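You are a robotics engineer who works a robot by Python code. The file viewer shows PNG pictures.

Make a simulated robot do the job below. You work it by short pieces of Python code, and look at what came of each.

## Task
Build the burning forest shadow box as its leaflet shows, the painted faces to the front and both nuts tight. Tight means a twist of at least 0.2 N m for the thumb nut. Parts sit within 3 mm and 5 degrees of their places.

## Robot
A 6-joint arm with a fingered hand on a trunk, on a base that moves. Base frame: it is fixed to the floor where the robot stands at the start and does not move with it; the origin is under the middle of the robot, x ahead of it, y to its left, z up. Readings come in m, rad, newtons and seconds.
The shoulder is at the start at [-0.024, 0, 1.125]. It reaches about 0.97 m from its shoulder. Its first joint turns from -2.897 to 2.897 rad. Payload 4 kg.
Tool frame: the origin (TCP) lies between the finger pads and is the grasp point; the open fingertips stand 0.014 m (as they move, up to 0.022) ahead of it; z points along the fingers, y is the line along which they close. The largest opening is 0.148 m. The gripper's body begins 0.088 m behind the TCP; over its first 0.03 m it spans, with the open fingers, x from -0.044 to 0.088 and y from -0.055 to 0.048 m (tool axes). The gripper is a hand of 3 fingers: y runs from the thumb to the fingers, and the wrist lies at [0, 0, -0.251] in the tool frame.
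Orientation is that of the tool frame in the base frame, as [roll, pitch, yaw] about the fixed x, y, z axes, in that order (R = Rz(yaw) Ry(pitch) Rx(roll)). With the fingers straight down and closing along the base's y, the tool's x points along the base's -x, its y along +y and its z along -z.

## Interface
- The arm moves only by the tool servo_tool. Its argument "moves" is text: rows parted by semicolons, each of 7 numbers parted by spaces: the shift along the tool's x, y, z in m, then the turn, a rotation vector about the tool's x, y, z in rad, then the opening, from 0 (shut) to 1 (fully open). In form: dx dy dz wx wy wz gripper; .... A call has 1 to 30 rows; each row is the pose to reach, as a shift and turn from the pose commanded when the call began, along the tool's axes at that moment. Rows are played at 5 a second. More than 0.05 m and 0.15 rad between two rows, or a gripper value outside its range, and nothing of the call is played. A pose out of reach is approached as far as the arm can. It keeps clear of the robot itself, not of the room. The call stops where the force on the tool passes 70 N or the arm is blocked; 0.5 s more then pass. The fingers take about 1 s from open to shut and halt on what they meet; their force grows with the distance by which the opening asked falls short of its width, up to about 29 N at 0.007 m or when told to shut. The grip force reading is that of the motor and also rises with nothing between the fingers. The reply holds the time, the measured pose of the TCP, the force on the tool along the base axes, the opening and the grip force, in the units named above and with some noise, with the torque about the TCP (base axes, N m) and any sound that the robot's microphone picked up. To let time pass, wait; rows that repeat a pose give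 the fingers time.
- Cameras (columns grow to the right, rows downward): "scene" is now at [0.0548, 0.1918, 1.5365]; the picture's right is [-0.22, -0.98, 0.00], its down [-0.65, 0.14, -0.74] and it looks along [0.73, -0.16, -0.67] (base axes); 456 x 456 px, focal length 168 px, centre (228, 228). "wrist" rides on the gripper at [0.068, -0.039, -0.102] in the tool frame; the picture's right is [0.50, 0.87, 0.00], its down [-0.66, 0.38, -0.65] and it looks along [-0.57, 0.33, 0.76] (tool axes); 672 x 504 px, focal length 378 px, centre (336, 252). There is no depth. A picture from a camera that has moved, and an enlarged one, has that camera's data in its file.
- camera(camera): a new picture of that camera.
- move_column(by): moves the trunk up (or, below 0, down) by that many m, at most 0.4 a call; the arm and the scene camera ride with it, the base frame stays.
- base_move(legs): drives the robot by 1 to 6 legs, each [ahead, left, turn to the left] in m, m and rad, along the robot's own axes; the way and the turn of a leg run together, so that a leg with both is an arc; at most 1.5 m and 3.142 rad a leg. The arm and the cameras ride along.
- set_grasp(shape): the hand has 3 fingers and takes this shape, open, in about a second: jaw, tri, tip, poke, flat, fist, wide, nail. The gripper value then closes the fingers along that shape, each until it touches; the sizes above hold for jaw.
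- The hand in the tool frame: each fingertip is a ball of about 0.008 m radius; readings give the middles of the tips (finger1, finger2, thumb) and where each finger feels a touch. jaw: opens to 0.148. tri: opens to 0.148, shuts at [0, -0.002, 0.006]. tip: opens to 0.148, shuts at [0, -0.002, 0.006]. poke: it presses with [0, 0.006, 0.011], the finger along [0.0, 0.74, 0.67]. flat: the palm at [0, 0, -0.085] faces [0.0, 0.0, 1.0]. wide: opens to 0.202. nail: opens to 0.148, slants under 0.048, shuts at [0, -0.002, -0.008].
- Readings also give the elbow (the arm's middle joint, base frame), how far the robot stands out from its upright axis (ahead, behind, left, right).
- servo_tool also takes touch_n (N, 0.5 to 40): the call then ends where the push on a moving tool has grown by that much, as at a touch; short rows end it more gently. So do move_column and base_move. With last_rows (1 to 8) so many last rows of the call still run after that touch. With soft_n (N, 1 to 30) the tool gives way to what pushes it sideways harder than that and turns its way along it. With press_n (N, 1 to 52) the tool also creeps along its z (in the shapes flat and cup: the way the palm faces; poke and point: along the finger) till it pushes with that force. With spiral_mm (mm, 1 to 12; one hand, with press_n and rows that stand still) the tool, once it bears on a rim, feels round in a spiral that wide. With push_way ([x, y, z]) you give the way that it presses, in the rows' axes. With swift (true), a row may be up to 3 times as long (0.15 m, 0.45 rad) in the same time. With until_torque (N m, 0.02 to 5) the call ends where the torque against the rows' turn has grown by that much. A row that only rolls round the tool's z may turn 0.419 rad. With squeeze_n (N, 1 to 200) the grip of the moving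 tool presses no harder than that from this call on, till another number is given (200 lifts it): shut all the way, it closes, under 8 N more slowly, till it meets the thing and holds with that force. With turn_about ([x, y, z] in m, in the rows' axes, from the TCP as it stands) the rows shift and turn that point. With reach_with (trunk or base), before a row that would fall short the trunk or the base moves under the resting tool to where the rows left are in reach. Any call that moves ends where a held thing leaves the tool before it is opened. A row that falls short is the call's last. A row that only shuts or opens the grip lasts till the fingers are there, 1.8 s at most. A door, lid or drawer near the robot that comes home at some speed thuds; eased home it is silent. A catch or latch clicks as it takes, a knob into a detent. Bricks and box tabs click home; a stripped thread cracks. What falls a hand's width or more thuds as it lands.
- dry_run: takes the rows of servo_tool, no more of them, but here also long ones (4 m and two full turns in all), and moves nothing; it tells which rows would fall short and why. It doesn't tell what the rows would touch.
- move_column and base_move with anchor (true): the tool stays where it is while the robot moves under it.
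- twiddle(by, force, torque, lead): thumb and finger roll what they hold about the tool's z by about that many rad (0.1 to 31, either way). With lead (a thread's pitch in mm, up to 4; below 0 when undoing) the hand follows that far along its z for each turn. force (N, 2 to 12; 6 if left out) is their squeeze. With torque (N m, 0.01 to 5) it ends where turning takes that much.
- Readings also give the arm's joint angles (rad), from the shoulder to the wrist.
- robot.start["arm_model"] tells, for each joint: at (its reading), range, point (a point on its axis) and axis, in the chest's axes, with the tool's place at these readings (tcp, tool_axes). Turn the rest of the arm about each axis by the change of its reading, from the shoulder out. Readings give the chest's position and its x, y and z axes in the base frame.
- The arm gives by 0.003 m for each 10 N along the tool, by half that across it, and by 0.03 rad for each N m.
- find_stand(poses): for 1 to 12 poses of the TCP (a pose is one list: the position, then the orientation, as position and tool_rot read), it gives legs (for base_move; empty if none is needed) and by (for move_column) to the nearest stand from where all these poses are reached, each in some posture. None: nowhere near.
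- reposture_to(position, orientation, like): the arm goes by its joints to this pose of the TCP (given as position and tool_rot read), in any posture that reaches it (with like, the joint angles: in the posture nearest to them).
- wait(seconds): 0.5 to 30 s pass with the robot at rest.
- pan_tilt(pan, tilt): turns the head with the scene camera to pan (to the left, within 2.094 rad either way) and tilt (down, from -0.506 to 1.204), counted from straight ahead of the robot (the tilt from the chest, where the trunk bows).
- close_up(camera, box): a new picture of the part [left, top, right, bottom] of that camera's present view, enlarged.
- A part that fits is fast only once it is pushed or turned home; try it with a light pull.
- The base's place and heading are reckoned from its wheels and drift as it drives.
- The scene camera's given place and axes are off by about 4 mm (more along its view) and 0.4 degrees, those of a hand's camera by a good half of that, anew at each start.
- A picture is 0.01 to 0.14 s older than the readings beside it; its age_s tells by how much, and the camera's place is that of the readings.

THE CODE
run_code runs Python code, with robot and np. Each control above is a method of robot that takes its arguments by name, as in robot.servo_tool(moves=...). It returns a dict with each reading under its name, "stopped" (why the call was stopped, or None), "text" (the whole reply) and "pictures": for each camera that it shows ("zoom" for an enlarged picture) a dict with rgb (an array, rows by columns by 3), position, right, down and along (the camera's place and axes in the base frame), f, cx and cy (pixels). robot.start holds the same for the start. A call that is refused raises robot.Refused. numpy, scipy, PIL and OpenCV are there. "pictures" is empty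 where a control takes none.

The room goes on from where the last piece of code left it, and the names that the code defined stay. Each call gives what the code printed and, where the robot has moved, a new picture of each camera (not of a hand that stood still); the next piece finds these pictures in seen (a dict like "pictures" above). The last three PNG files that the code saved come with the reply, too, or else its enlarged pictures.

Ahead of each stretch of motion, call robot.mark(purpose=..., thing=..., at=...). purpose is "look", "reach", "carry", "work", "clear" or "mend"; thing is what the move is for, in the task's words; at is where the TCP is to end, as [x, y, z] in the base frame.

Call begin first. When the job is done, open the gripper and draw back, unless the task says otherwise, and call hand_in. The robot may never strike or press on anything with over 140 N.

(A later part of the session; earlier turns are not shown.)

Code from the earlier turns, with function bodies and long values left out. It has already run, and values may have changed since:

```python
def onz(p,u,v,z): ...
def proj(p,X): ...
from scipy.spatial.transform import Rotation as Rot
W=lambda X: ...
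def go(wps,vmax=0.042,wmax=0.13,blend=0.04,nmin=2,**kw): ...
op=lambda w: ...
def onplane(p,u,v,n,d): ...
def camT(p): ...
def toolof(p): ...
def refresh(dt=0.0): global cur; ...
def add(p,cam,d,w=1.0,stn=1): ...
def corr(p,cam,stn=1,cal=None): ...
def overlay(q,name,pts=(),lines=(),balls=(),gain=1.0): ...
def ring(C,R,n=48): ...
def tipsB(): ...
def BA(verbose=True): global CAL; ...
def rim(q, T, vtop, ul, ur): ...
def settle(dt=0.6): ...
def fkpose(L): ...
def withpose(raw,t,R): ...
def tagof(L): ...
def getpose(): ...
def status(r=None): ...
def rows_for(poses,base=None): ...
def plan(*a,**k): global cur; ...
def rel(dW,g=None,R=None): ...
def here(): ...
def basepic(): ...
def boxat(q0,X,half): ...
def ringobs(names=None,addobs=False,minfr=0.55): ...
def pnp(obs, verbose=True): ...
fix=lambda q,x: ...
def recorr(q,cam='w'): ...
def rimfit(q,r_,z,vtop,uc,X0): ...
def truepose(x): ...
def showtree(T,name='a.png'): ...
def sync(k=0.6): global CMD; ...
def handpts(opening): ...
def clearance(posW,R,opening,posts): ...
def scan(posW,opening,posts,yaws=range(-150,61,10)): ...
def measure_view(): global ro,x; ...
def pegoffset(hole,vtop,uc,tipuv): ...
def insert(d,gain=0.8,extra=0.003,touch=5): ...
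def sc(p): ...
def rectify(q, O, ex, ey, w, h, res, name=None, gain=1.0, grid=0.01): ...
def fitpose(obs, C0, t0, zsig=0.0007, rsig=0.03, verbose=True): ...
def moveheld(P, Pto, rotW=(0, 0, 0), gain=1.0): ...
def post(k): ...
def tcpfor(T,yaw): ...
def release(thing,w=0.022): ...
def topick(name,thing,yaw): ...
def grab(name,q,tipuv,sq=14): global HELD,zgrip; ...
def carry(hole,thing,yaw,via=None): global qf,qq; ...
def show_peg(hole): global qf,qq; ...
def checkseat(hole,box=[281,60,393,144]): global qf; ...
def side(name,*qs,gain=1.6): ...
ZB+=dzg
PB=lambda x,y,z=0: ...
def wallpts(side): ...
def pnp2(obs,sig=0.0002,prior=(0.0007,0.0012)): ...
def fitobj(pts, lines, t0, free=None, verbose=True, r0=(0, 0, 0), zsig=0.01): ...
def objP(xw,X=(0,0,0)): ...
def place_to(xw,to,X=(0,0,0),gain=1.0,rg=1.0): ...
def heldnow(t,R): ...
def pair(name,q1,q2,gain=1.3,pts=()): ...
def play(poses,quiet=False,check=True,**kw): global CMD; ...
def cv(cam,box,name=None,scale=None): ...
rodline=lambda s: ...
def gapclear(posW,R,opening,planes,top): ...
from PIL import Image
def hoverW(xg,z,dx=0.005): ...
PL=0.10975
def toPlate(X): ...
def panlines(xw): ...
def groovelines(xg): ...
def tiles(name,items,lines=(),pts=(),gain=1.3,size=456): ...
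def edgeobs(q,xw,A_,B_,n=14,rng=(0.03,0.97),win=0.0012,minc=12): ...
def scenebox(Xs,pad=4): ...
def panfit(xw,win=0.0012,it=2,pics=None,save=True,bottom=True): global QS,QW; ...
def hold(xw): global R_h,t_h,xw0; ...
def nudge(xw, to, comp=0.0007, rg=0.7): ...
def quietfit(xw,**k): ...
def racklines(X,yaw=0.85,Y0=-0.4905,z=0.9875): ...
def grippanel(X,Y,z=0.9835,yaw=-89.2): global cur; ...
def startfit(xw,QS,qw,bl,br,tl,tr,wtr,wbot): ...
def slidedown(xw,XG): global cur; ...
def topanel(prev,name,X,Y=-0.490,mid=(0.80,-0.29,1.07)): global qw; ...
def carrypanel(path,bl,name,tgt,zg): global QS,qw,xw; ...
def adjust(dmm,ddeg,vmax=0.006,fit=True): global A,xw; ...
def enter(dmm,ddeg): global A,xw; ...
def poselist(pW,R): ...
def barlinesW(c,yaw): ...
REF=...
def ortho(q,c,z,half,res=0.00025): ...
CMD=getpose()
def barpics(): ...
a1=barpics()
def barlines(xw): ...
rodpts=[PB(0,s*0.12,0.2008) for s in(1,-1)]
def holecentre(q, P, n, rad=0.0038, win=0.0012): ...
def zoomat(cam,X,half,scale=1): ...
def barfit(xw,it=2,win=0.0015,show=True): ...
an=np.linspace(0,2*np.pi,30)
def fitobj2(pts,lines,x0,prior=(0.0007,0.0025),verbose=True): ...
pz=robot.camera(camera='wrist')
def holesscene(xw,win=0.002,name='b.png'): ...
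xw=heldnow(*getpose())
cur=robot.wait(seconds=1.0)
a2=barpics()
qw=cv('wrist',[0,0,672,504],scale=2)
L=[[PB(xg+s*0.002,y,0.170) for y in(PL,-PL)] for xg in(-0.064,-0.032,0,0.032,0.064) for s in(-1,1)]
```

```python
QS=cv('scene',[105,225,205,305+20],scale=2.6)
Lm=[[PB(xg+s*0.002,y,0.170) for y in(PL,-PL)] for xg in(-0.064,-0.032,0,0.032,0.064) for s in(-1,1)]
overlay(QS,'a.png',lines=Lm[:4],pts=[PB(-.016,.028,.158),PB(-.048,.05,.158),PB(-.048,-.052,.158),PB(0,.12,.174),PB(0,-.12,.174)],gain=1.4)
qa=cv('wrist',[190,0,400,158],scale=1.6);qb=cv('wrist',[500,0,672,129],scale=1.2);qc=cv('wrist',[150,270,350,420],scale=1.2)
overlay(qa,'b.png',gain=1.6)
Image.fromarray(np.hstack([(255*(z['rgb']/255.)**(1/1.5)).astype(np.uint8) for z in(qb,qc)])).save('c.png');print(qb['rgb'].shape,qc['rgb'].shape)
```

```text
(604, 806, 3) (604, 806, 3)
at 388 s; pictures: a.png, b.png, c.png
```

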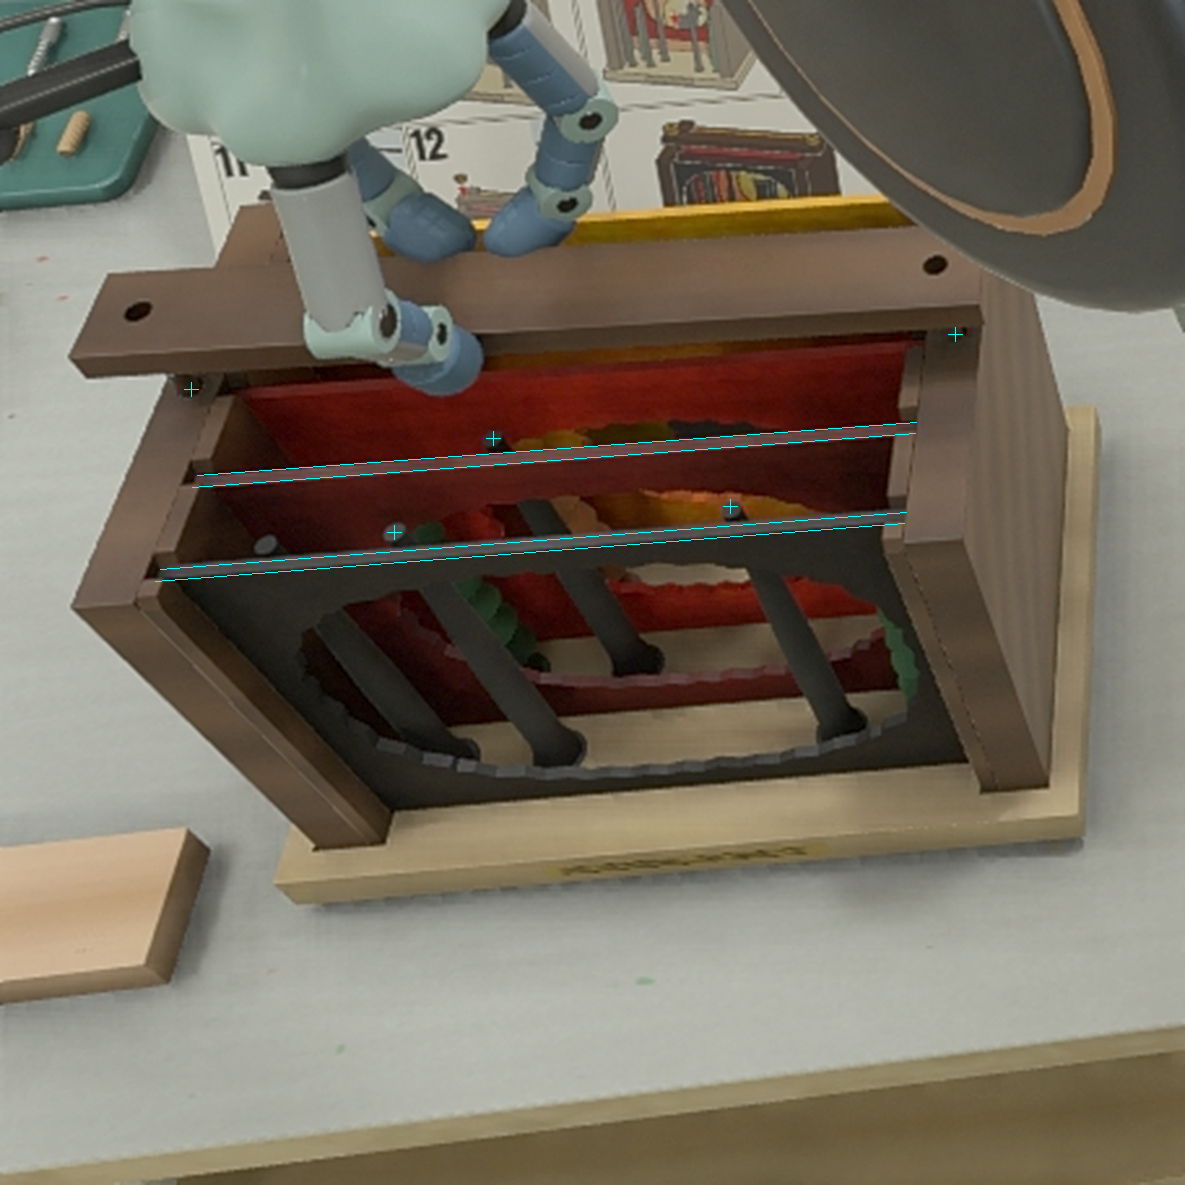

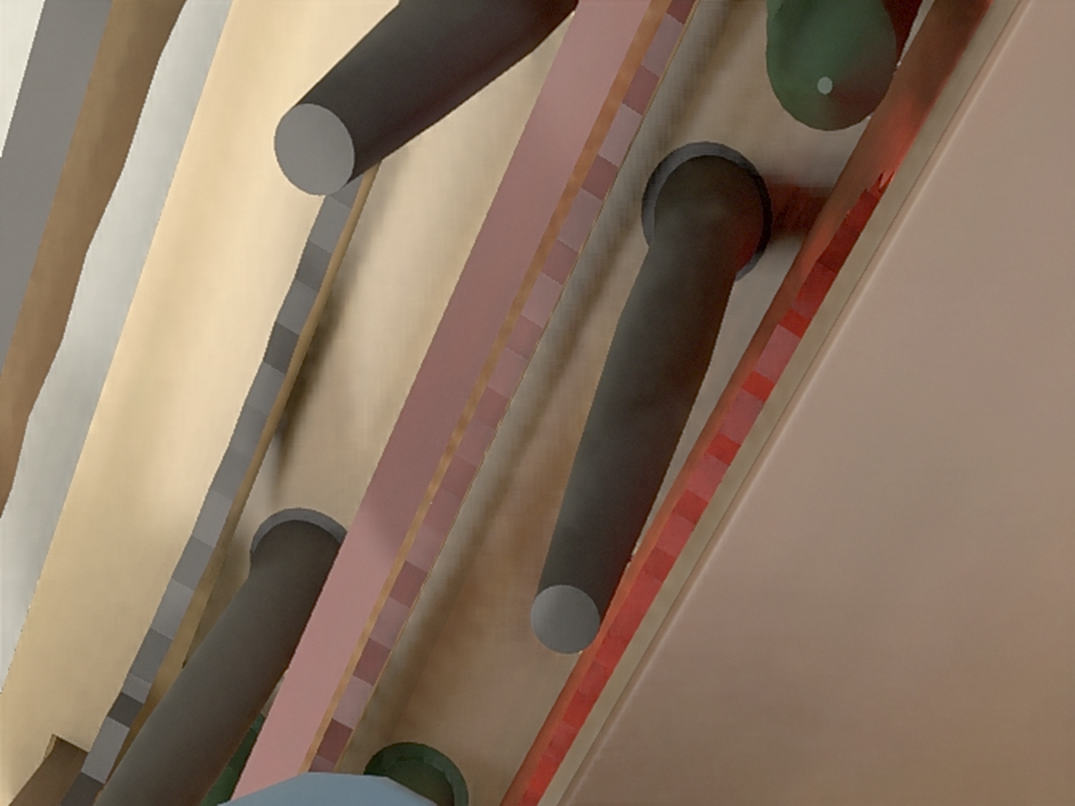

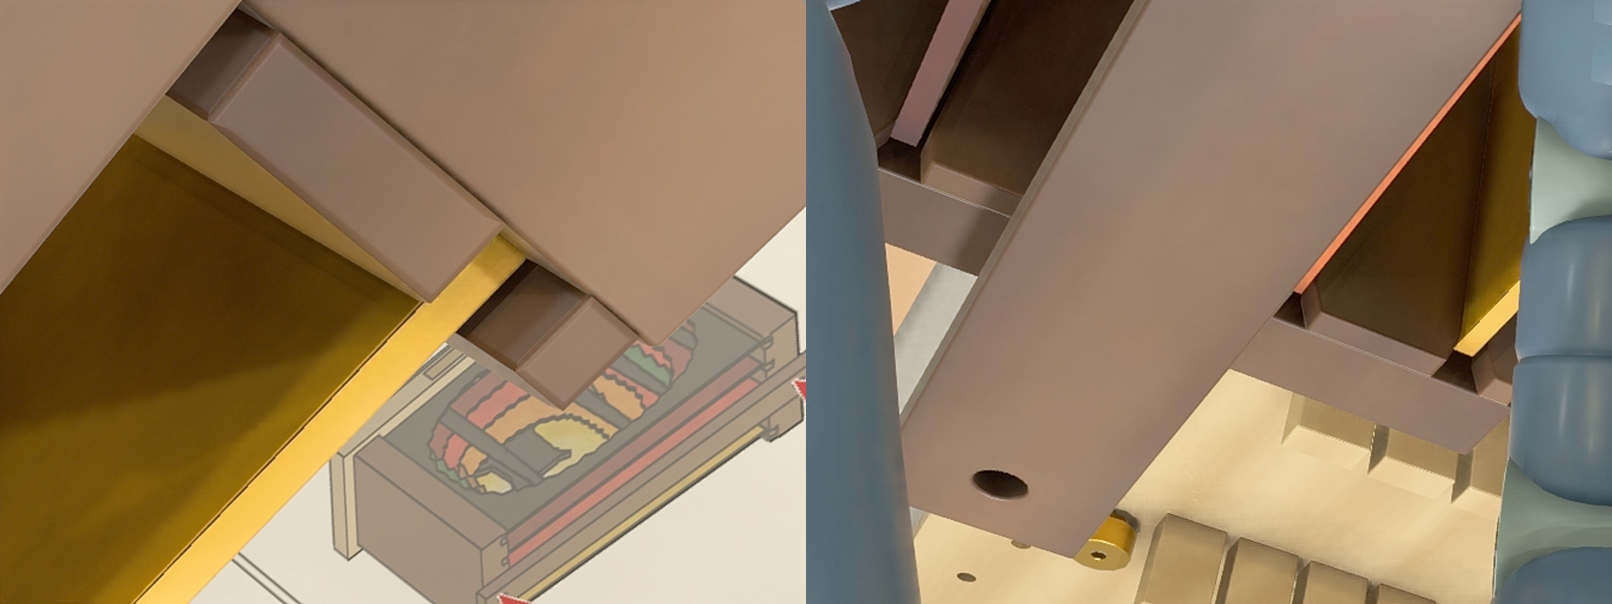

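```python
obs=[(onz(QS,395.5,532.5,ZB+.158),qa,(315.5,149.5)),(onz(QS,494.5,441,ZB+.158),qa,(566.5,619.5)),(PB(-.016,.028,0),qa,(706.5,210)),(PB(-.048,-.052,0),qa,(299.5,555)),
(PB(.062,.1105,.170),qb,(500.5,235.5)),(PB(.066,.1105,.170),qb,(526.5,259.5)),(PB(-.034,-.1095,.170),qc,(86.5,138.5)),(PB(-.030,-.1095,.170),qc,(111.5,146.5)),(PB(.062,-.109,.170),qc,(648.5,351.5)),(PB(.066,-.109,.170),qc,(665.5,356.5))]
obs=[(a,b,np.array(c)) for a,b,c in obs]
x=pnp2(obs,sig=0.0004,prior=(0.004,0.01))
t,R=getpose();t2,R2=truepose(x);print('tool shift W',(W(t2-t)*1000).round(2),np.degrees(W(Rot.from_matrix(R2@R.T).as_rotvec())).round(2))
_cv=cv
def cv(cam,box,name=None,scale=None):
    q=_cv(cam,box,name,scale)
    if cam=='wrist' and np.any(x): q=fix(q,x)
    return q
xw=barfit(np.r_[0.002,0,0.2115,0,0,-0.006],it=3,win=0.0022)
```

```text
pnp2 [-0.16  1.47 -0.2  -4.19  8.05  4.54] res mm [ 0.31 -0.12 -0.78  0.   -0.54 -0.32  0.42  0.99 -0.18 -0.13  0.76  0.54 -0.31 -0.28 -0.13  0.03 -0.18 -0.66  0.49 -0.16]
tool shift W [ 1.6  -0.71  1.39] [ 0.06 -0.57  0.11]
hole r 3.97 36; hole r 3.95 36; hole r 3.93 36; pose [  1.41  -0.45 211.46] [ 0.44 -0.1  -0.4 ] +- [0.41 0.22 0.52] [0.13 0.45 0.1 ] cam [ 0.45  0.2  -0.31 -0.22  0.2   1.25] 
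res [-0.01  0.2  -0.01  0.2  -0.01  0.2   0.02 -0.03  0.02 -0.03  0.02 -0.03 -0.01 -0.03 -0.01 -0.03 -0.01 -0.03 -0.06  0.1  -0.01 -0.01  0.1  -0.12  0.1   0.05
  0.05 -0.01 -0.21 -0.37 -0.21 -0.16  0.   -0.05  0.11  0.01 -0.1   0.01 -0.08 -0.11 -0.1  -0.09  0.   -0.07 -0.02  0.    0.38]
bar [  1.41  -0.45 211.46] [ 0.44 -0.1  -0.4 ] hole bottoms L [  2.27 119.62 202.37] R [   0.58 -120.37  200.54]
at 388 s; pictures: b.png
```

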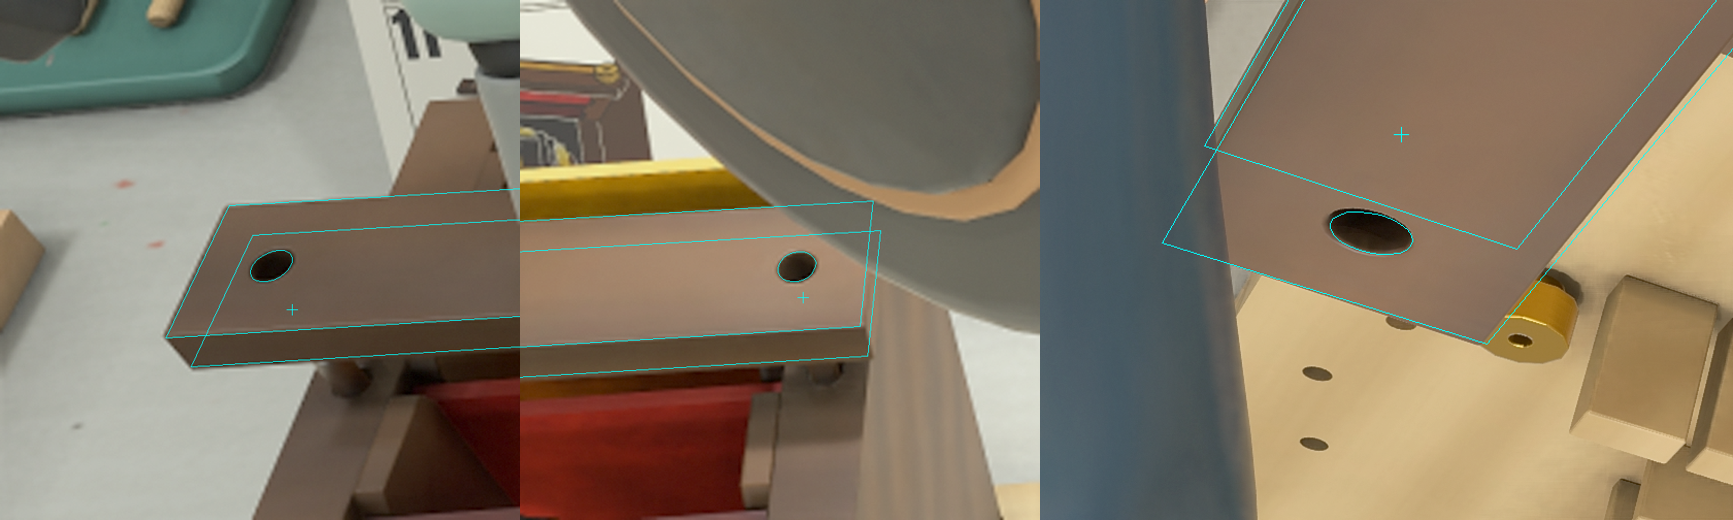

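```python
hold(xw)
D=Rot.from_rotvec([0,0,np.radians(0.3)]).as_matrix()
go([(W(CMD[0])+[-0.0021,0,-0.0003],D@CMD[1],0)],vmax=0.0012,nmin=3)
xw=heldnow(*getpose());print((xw[:3]*1000).round(2),np.degrees(xw[3:]).round(2))
xw=barfit(xw,it=3,win=0.002)
o=holesscene(xw,name='a.png')
```

```text
t 389.2 pos [ 0.6677 -0.0128  1.0394] rpy [ -3.71  -1.11 -89.41] F [ 0.1  0.4 -1. ] T [0.02 0.03 0.  ] open 0.036 grip 14.8 q7 0.874 stop None
    ['touch: [[0.0104, 0.0081, 0.0042], [-0.0103, 0.0078, 0.0046], [0.0007, -0.0238, 0.0056]]']
    err [-0.2 -2.9 -2.1] [-0.09  0.   -0.15]
[ -1.23  -0.7  211.54] [ 0.45 -0.09 -0.4 ]
hole r 3.95 36; hole r 3.96 36; hole r 3.91 36; pose [ -1.25  -0.43 211.51] [ 0.27 -0.07 -0.21] +- [0.4  0.22 0.51] [0.13 0.45 0.1 ] cam [ 0.21  0.14 -0.21 -0.4   0.19  0.43] 
res [-0.    0.2  -0.    0.2  -0.    0.2   0.02 -0.03  0.02 -0.03  0.02 -0.03 -0.05 -0.05 -0.05 -0.05 -0.05 -0.05 -0.06  0.05  0.1  -0.06  0.1   0.1   0.1  -0.01
 -0.12 -0.01 -0.32 -0.21 -0.32 -0.27 -0.05  0.11 -0.05  0.06  0.01  0.01 -0.12 -0.1  -0.09 -0.02 -0.06 -0.    0.02  0.05 -0.03]
bar [ -1.25  -0.43 211.51] [ 0.27 -0.07 -0.21] hole bottoms L [ -0.8  119.62 202.08] R [  -1.67 -120.38  200.94]
hole 1 [ -0.56 119.65 212.08] 3.96 36
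hole -1 [  -1.73 -120.41  210.94] 3.96 36
210.5 [array([  0.67, 120.82]), array([  -1.39, -120.3 ])] 241.12
211.5 [array([ -0.11, 120.07]), array([  -2.17, -120.56])] 240.64
212.5 [array([ -0.9 , 119.33]), array([  -2.96, -120.82])] 240.16
at 389 s; pictures: scene, wrist, b.png, a.png
```

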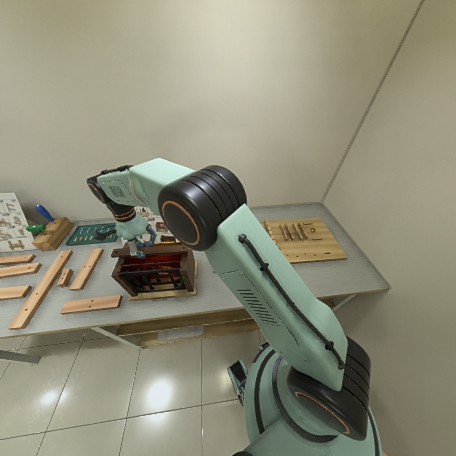

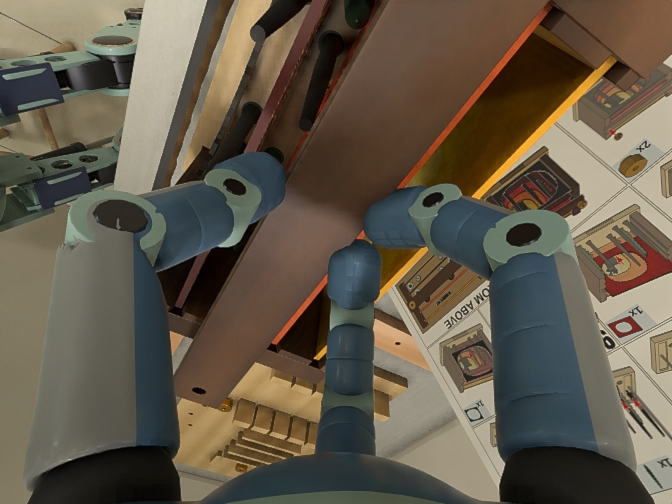

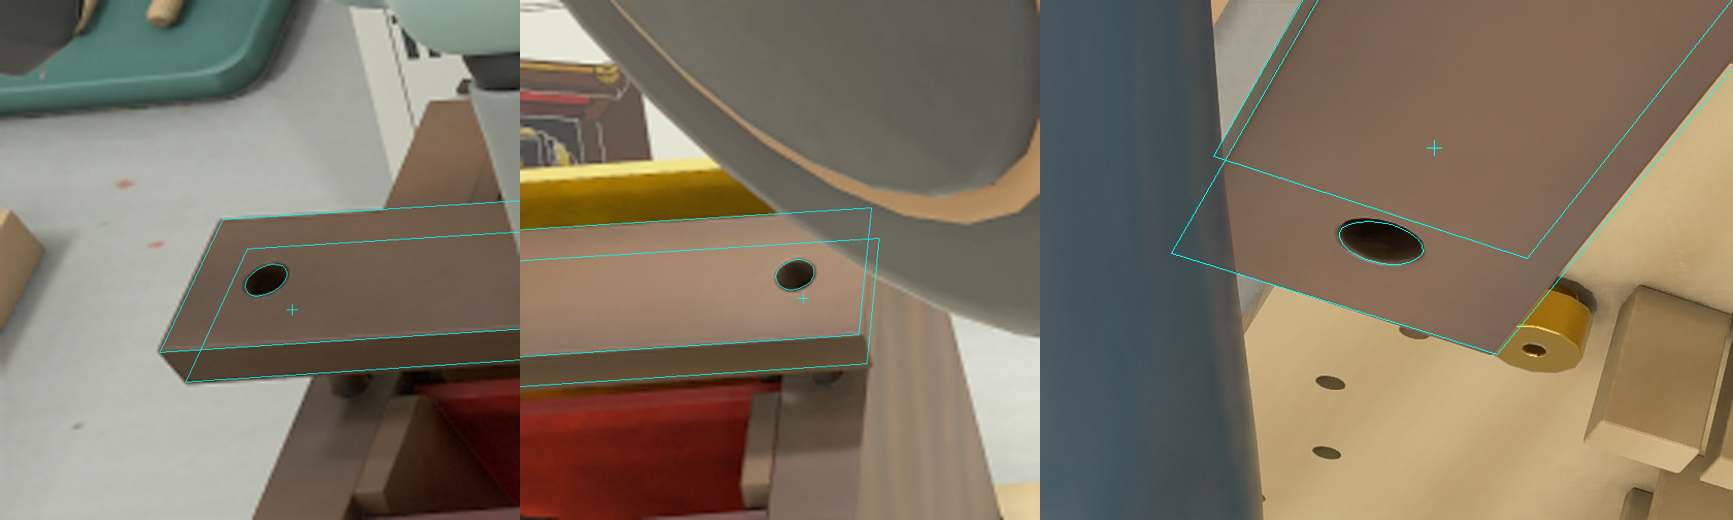

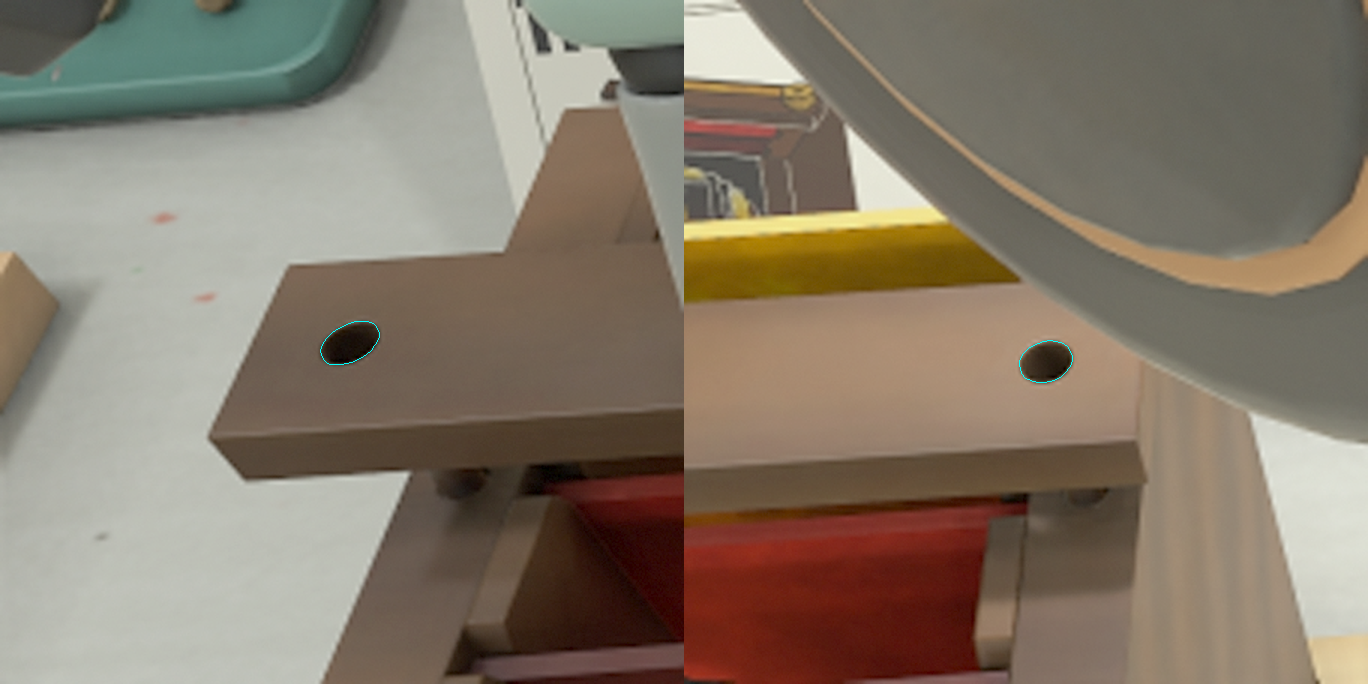

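```python
hold(xw)
go([(W(CMD[0])+[0.0002,0,-0.011],CMD[1],0)],vmax=0.002,nmin=3,touch_n=2)
xw=heldnow(*getpose());print((xw[:3]*1000).round(2),np.degrees(xw[3:]).round(2))
ims=[]
qL=zoomat('scene',objP(xw,(0,0.12,0)),12,1.2);qR=zoomat('scene',objP(xw,(0,-0.12,0)),12,1.2);qR2=zoomat('wrist',objP(xw,(0,-0.12,0)),40,547/504)
Image.fromarray(np.hstack([(255*(z['rgb'][:547]/255.)**(1/1.5)).astype(np.uint8) for z in(qL,qR,qR2)])).save('b.png')
```

```text
t 391.0 pos [ 0.6683 -0.0129  1.0287] rpy [ -3.68  -1.06 -89.44] F [ 0.9 -0.  -0.2] T [-0.01  0.    0.01] open 0.036 grip 15.1 q7 0.873 stop None
    ['touch: [[0.0103, 0.0076, 0.0043], [-0.0096, 0.0087, 0.0045], [0.0002, -0.0243, 0.0067]]']
    err [ 0.2 -3.  -1.8] [-0.05  0.04 -0.18]
[ -0.65  -0.51 200.81] [ 0.31 -0.1  -0.23]
at 391 s; pictures: scene, wrist, b.png
```

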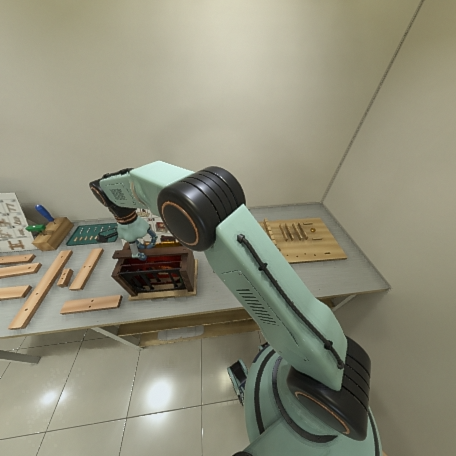

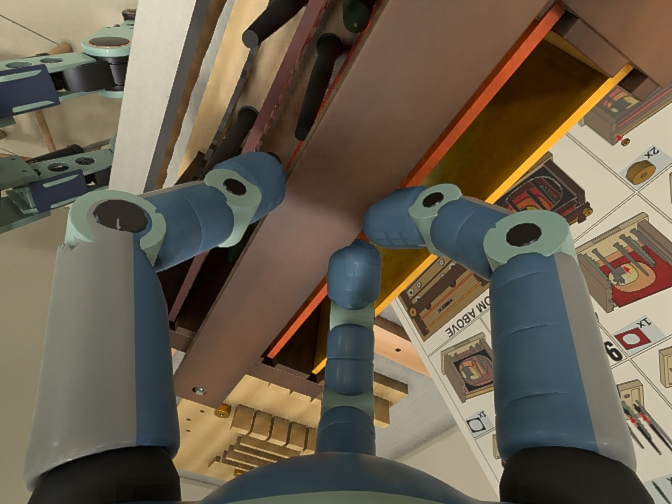

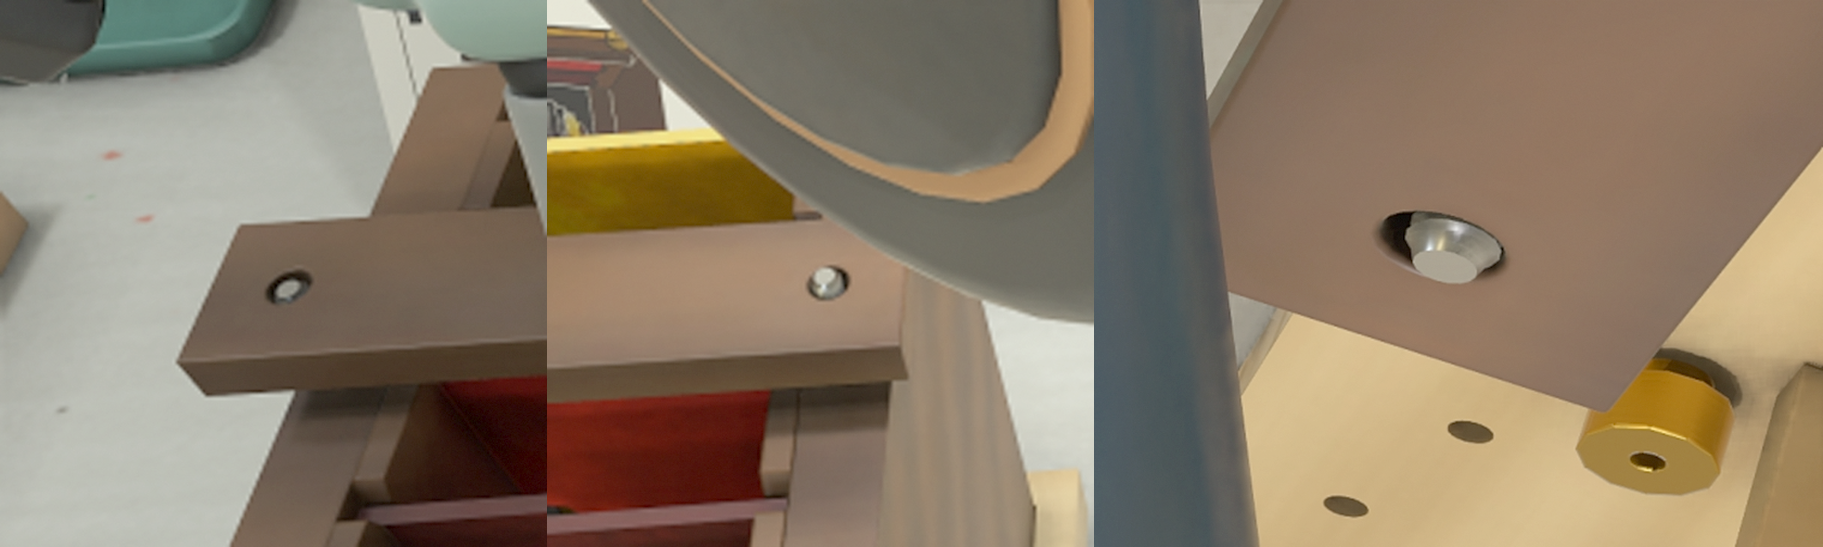

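```python
hold(xw)
c0=W(CMD[0])
go([(c0+[0.0004,0.0001,-0.002],CMD[1],0),(c0+[0.0004,0.0001,-0.021],CMD[1],0)],vmax=0.0025,blend=0.0005,nmin=3,touch_n=3)
xw=heldnow(*getpose());print((xw[:3]*1000).round(2),np.degrees(xw[3:]).round(2))
def barends():
    qL=zoomat('scene',PB(0,0.12,0.186),12,1.2);qR=zoomat('scene',PB(0,-0.12,0.186),12,1.2);qR2=zoomat('wrist',PB(0,-0.12,0.186),56,547/504)
    Image.fromarray(np.hstack([(255*(z['rgb'][:547]/255.)**(1/1.5)).astype(np.uint8) for z in(qL,qR,qR2)])).save('b.png')
barends()
```

```text
t 393.3 pos [ 0.6681 -0.0128  1.015 ] rpy [ -3.69  -1.06 -89.45] F [ 0.8 -0.3  0.2] T [0.01 0.04 0.01] open 0.036 grip 14.8 q7 0.873 stop stopped in row 9: the force on the tool changed by as much as was asked; the commanded pose now lies on the row's line, as far along as the tool got
    ['touch: [[0.0105, 0.008, 0.004], [-0.0099, 0.0078, 0.0051], [-0.0006, -0.0235, 0.0053]]', "stopped in row 9: the force on the tool changed by as much as was asked; the commanded pose now lies on the row's line, as far along as the tool got"]
    err [0. 0. 0.] [0. 0. 0.]
[ -0.96  -0.39 187.06] [ 0.32 -0.09 -0.25]
at 393 s; pictures: scene, wrist, b.png
```

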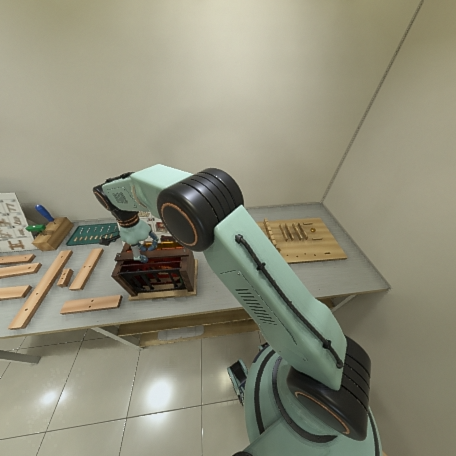

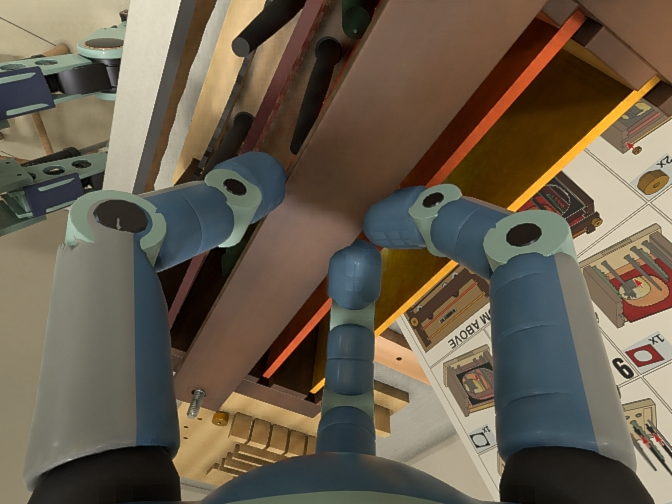

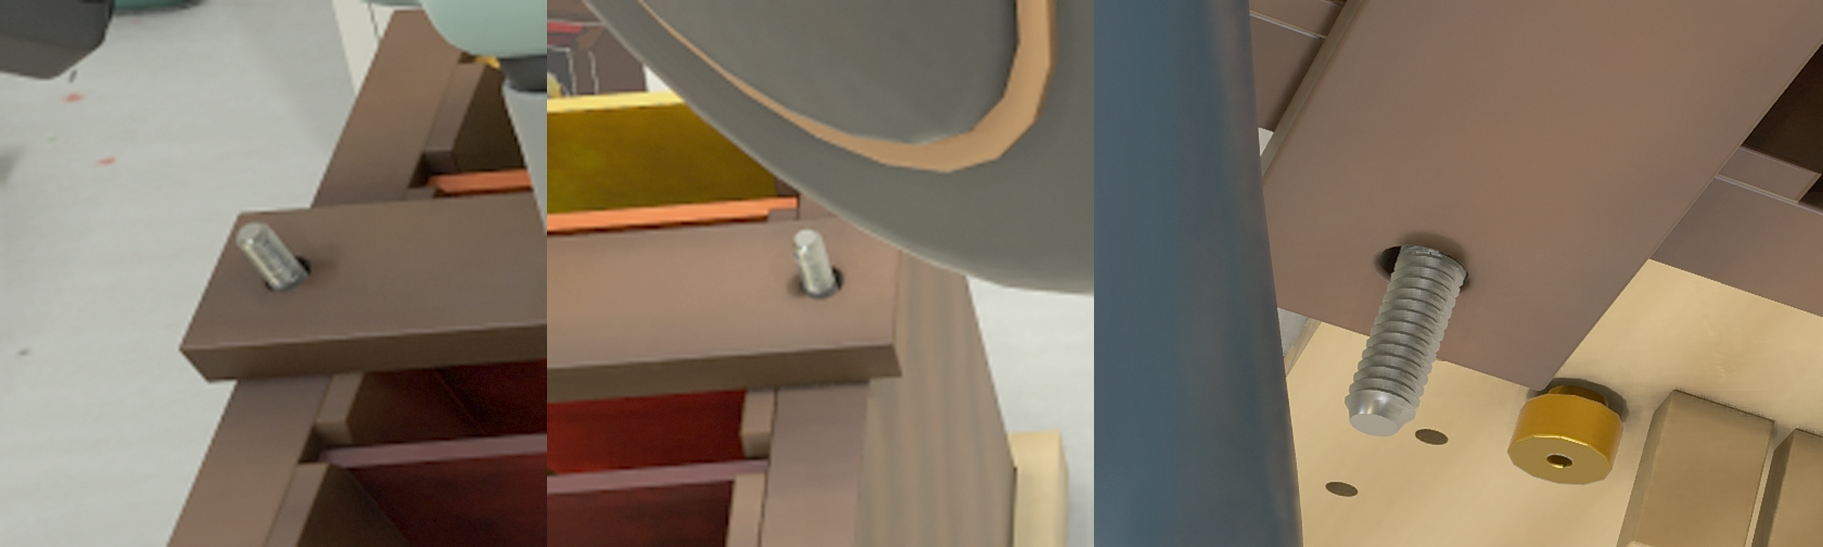

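```python
qL=zoomat('scene',PB(-0.008,0.122,0.184),8,2);qR=zoomat('scene',PB(-0.008,-0.122,0.184),8,2)
xn=np.r_[-0.0005,0,0.184,0,0,0]
overlay(qL,'t1.bmp',lines=barlines(xn)[:2],pts=rodpts,gain=1.6);overlay(qR,'t2.bmp',lines=barlines(xn)[:2],pts=rodpts,gain=1.6)
Image.fromarray(np.hstack([np.array(Image.open(f)) for f in('t1.bmp','t2.bmp')])).save('a.png')
qR2=cv('wrist',[160,335,280,425],scale=1.8);overlay(qR2,'c.png',lines=barlines(xn)+[[PB(-0.06,-0.111,0.174),PB(0.06,-0.111,0.174)],[PB(-0.06,-0.129,0.174),PB(0.06,-0.129,0.174)]],pts=rodpts,gain=1.6)
qL2=cv('wrist',[500,0,672,129],scale=1.5);overlay(qL2,'b.png',gain=1.6)
```

```text
at 393 s; pictures: a.png, c.png, b.png
```

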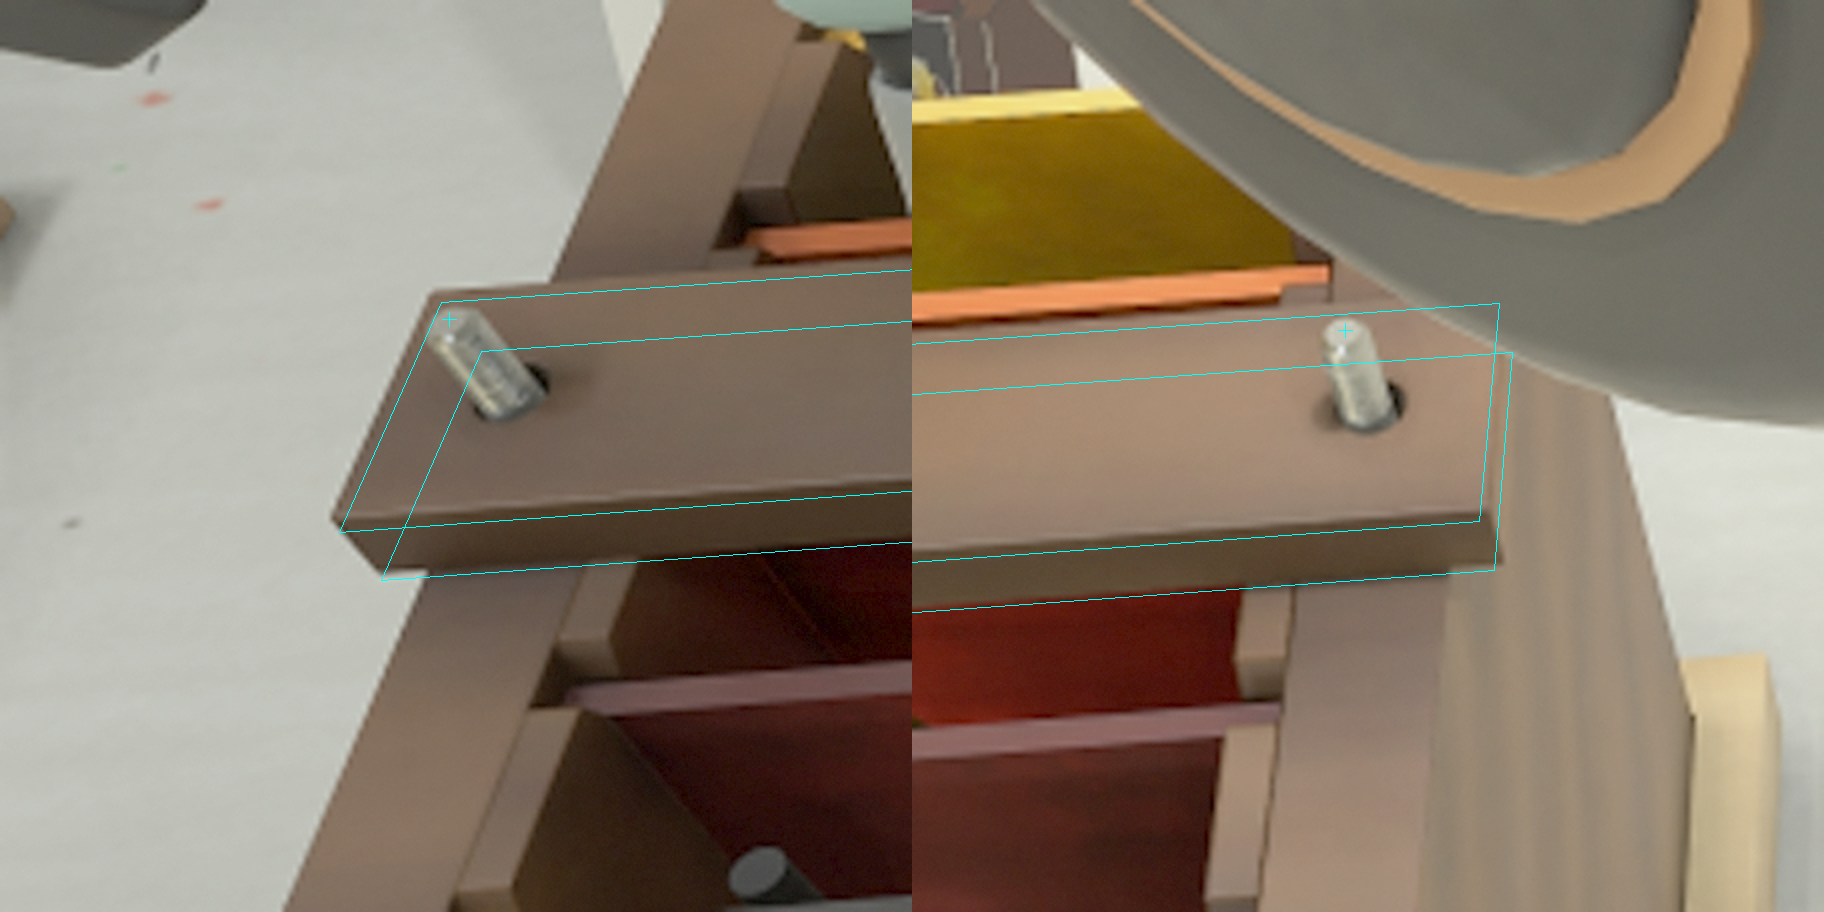

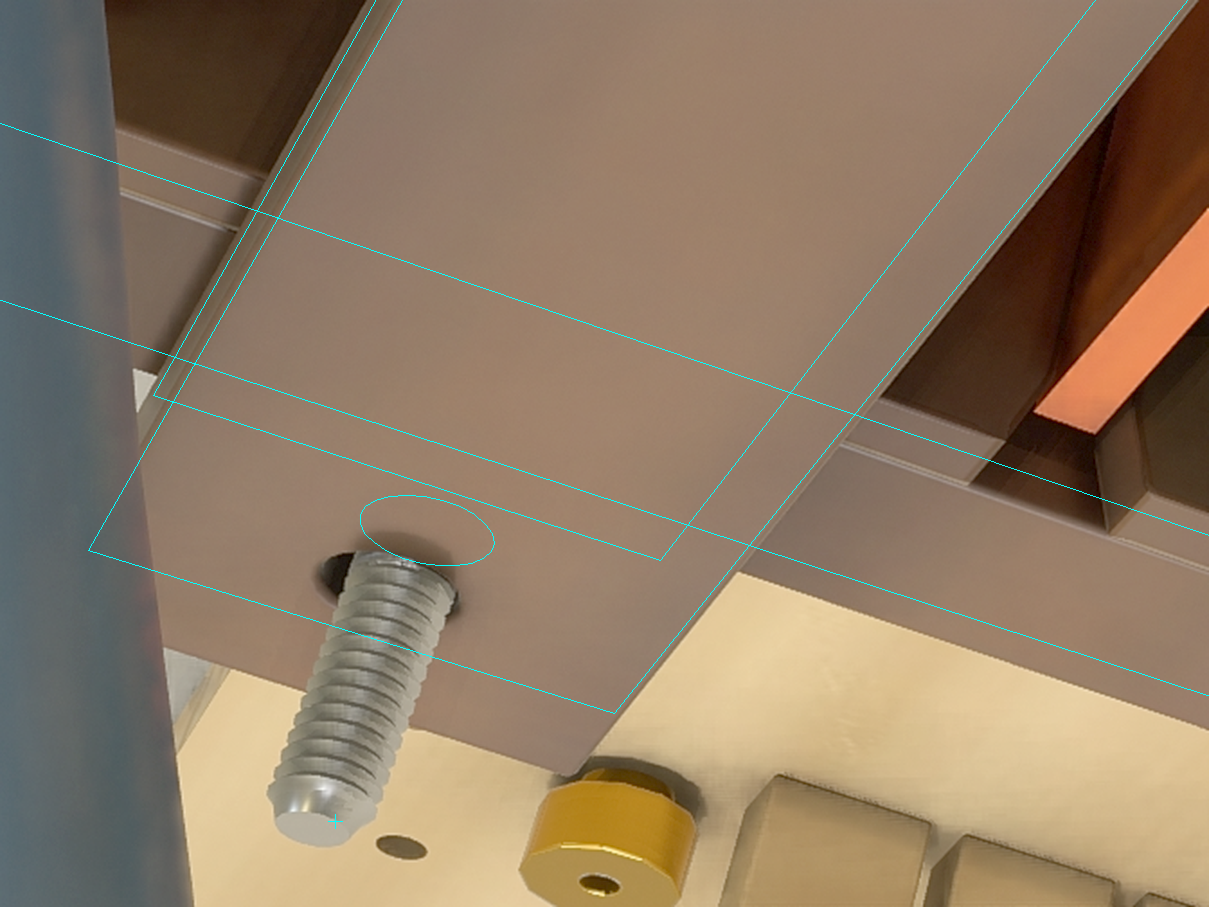

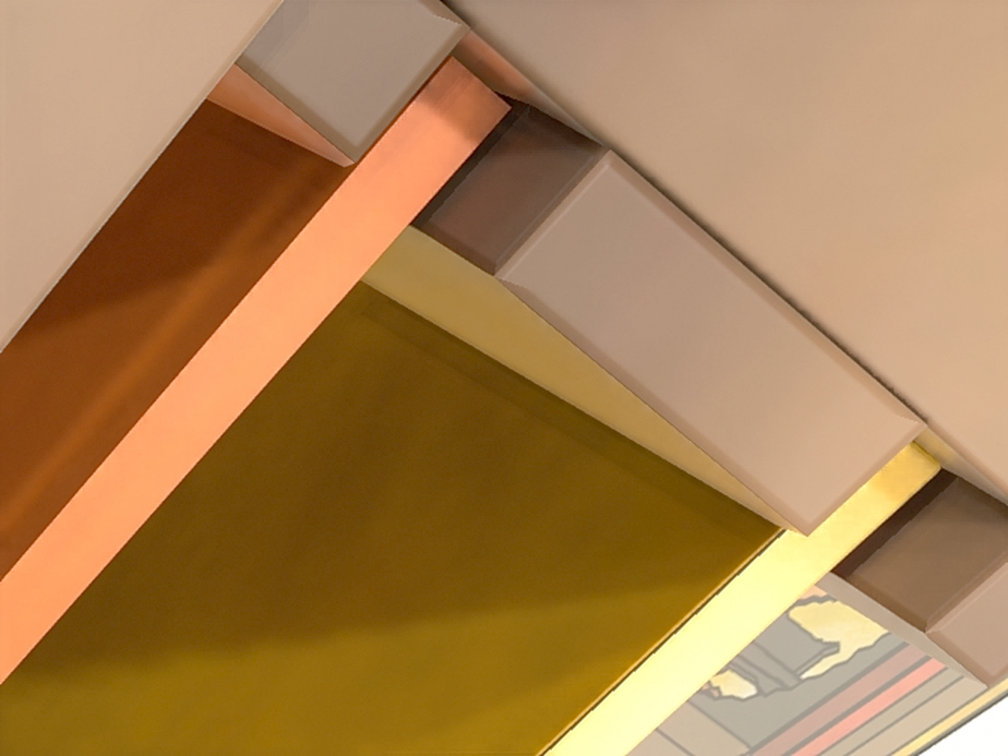

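```python
def crop(qn,u0,v0,w,h,k):
    qq=dict(qn);qq['rgb']=np.array(Image.fromarray(qn['rgb'][v0:v0+h,u0:u0+w]).resize((w*k,h*k),Image.BICUBIC));qq['f']=qn['f']*k;qq['cx']=(qn['cx']-u0)*k;qq['cy']=(qn['cy']-v0)*k;return qq
qn1=crop(REF[2],250,130,100,110,9);overlay(qn1,'a.png',gain=1.2)
qn=cv('wrist',[200,402,240,432],scale=1.5);overlay(qn,'c.png',gain=1.2)
qn2=cv('scene',[296,216,316,236],scale=2);overlay(qn2,'b.png',gain=1.2)
```

```text
at 393 s; pictures: a.png, c.png, b.png
```

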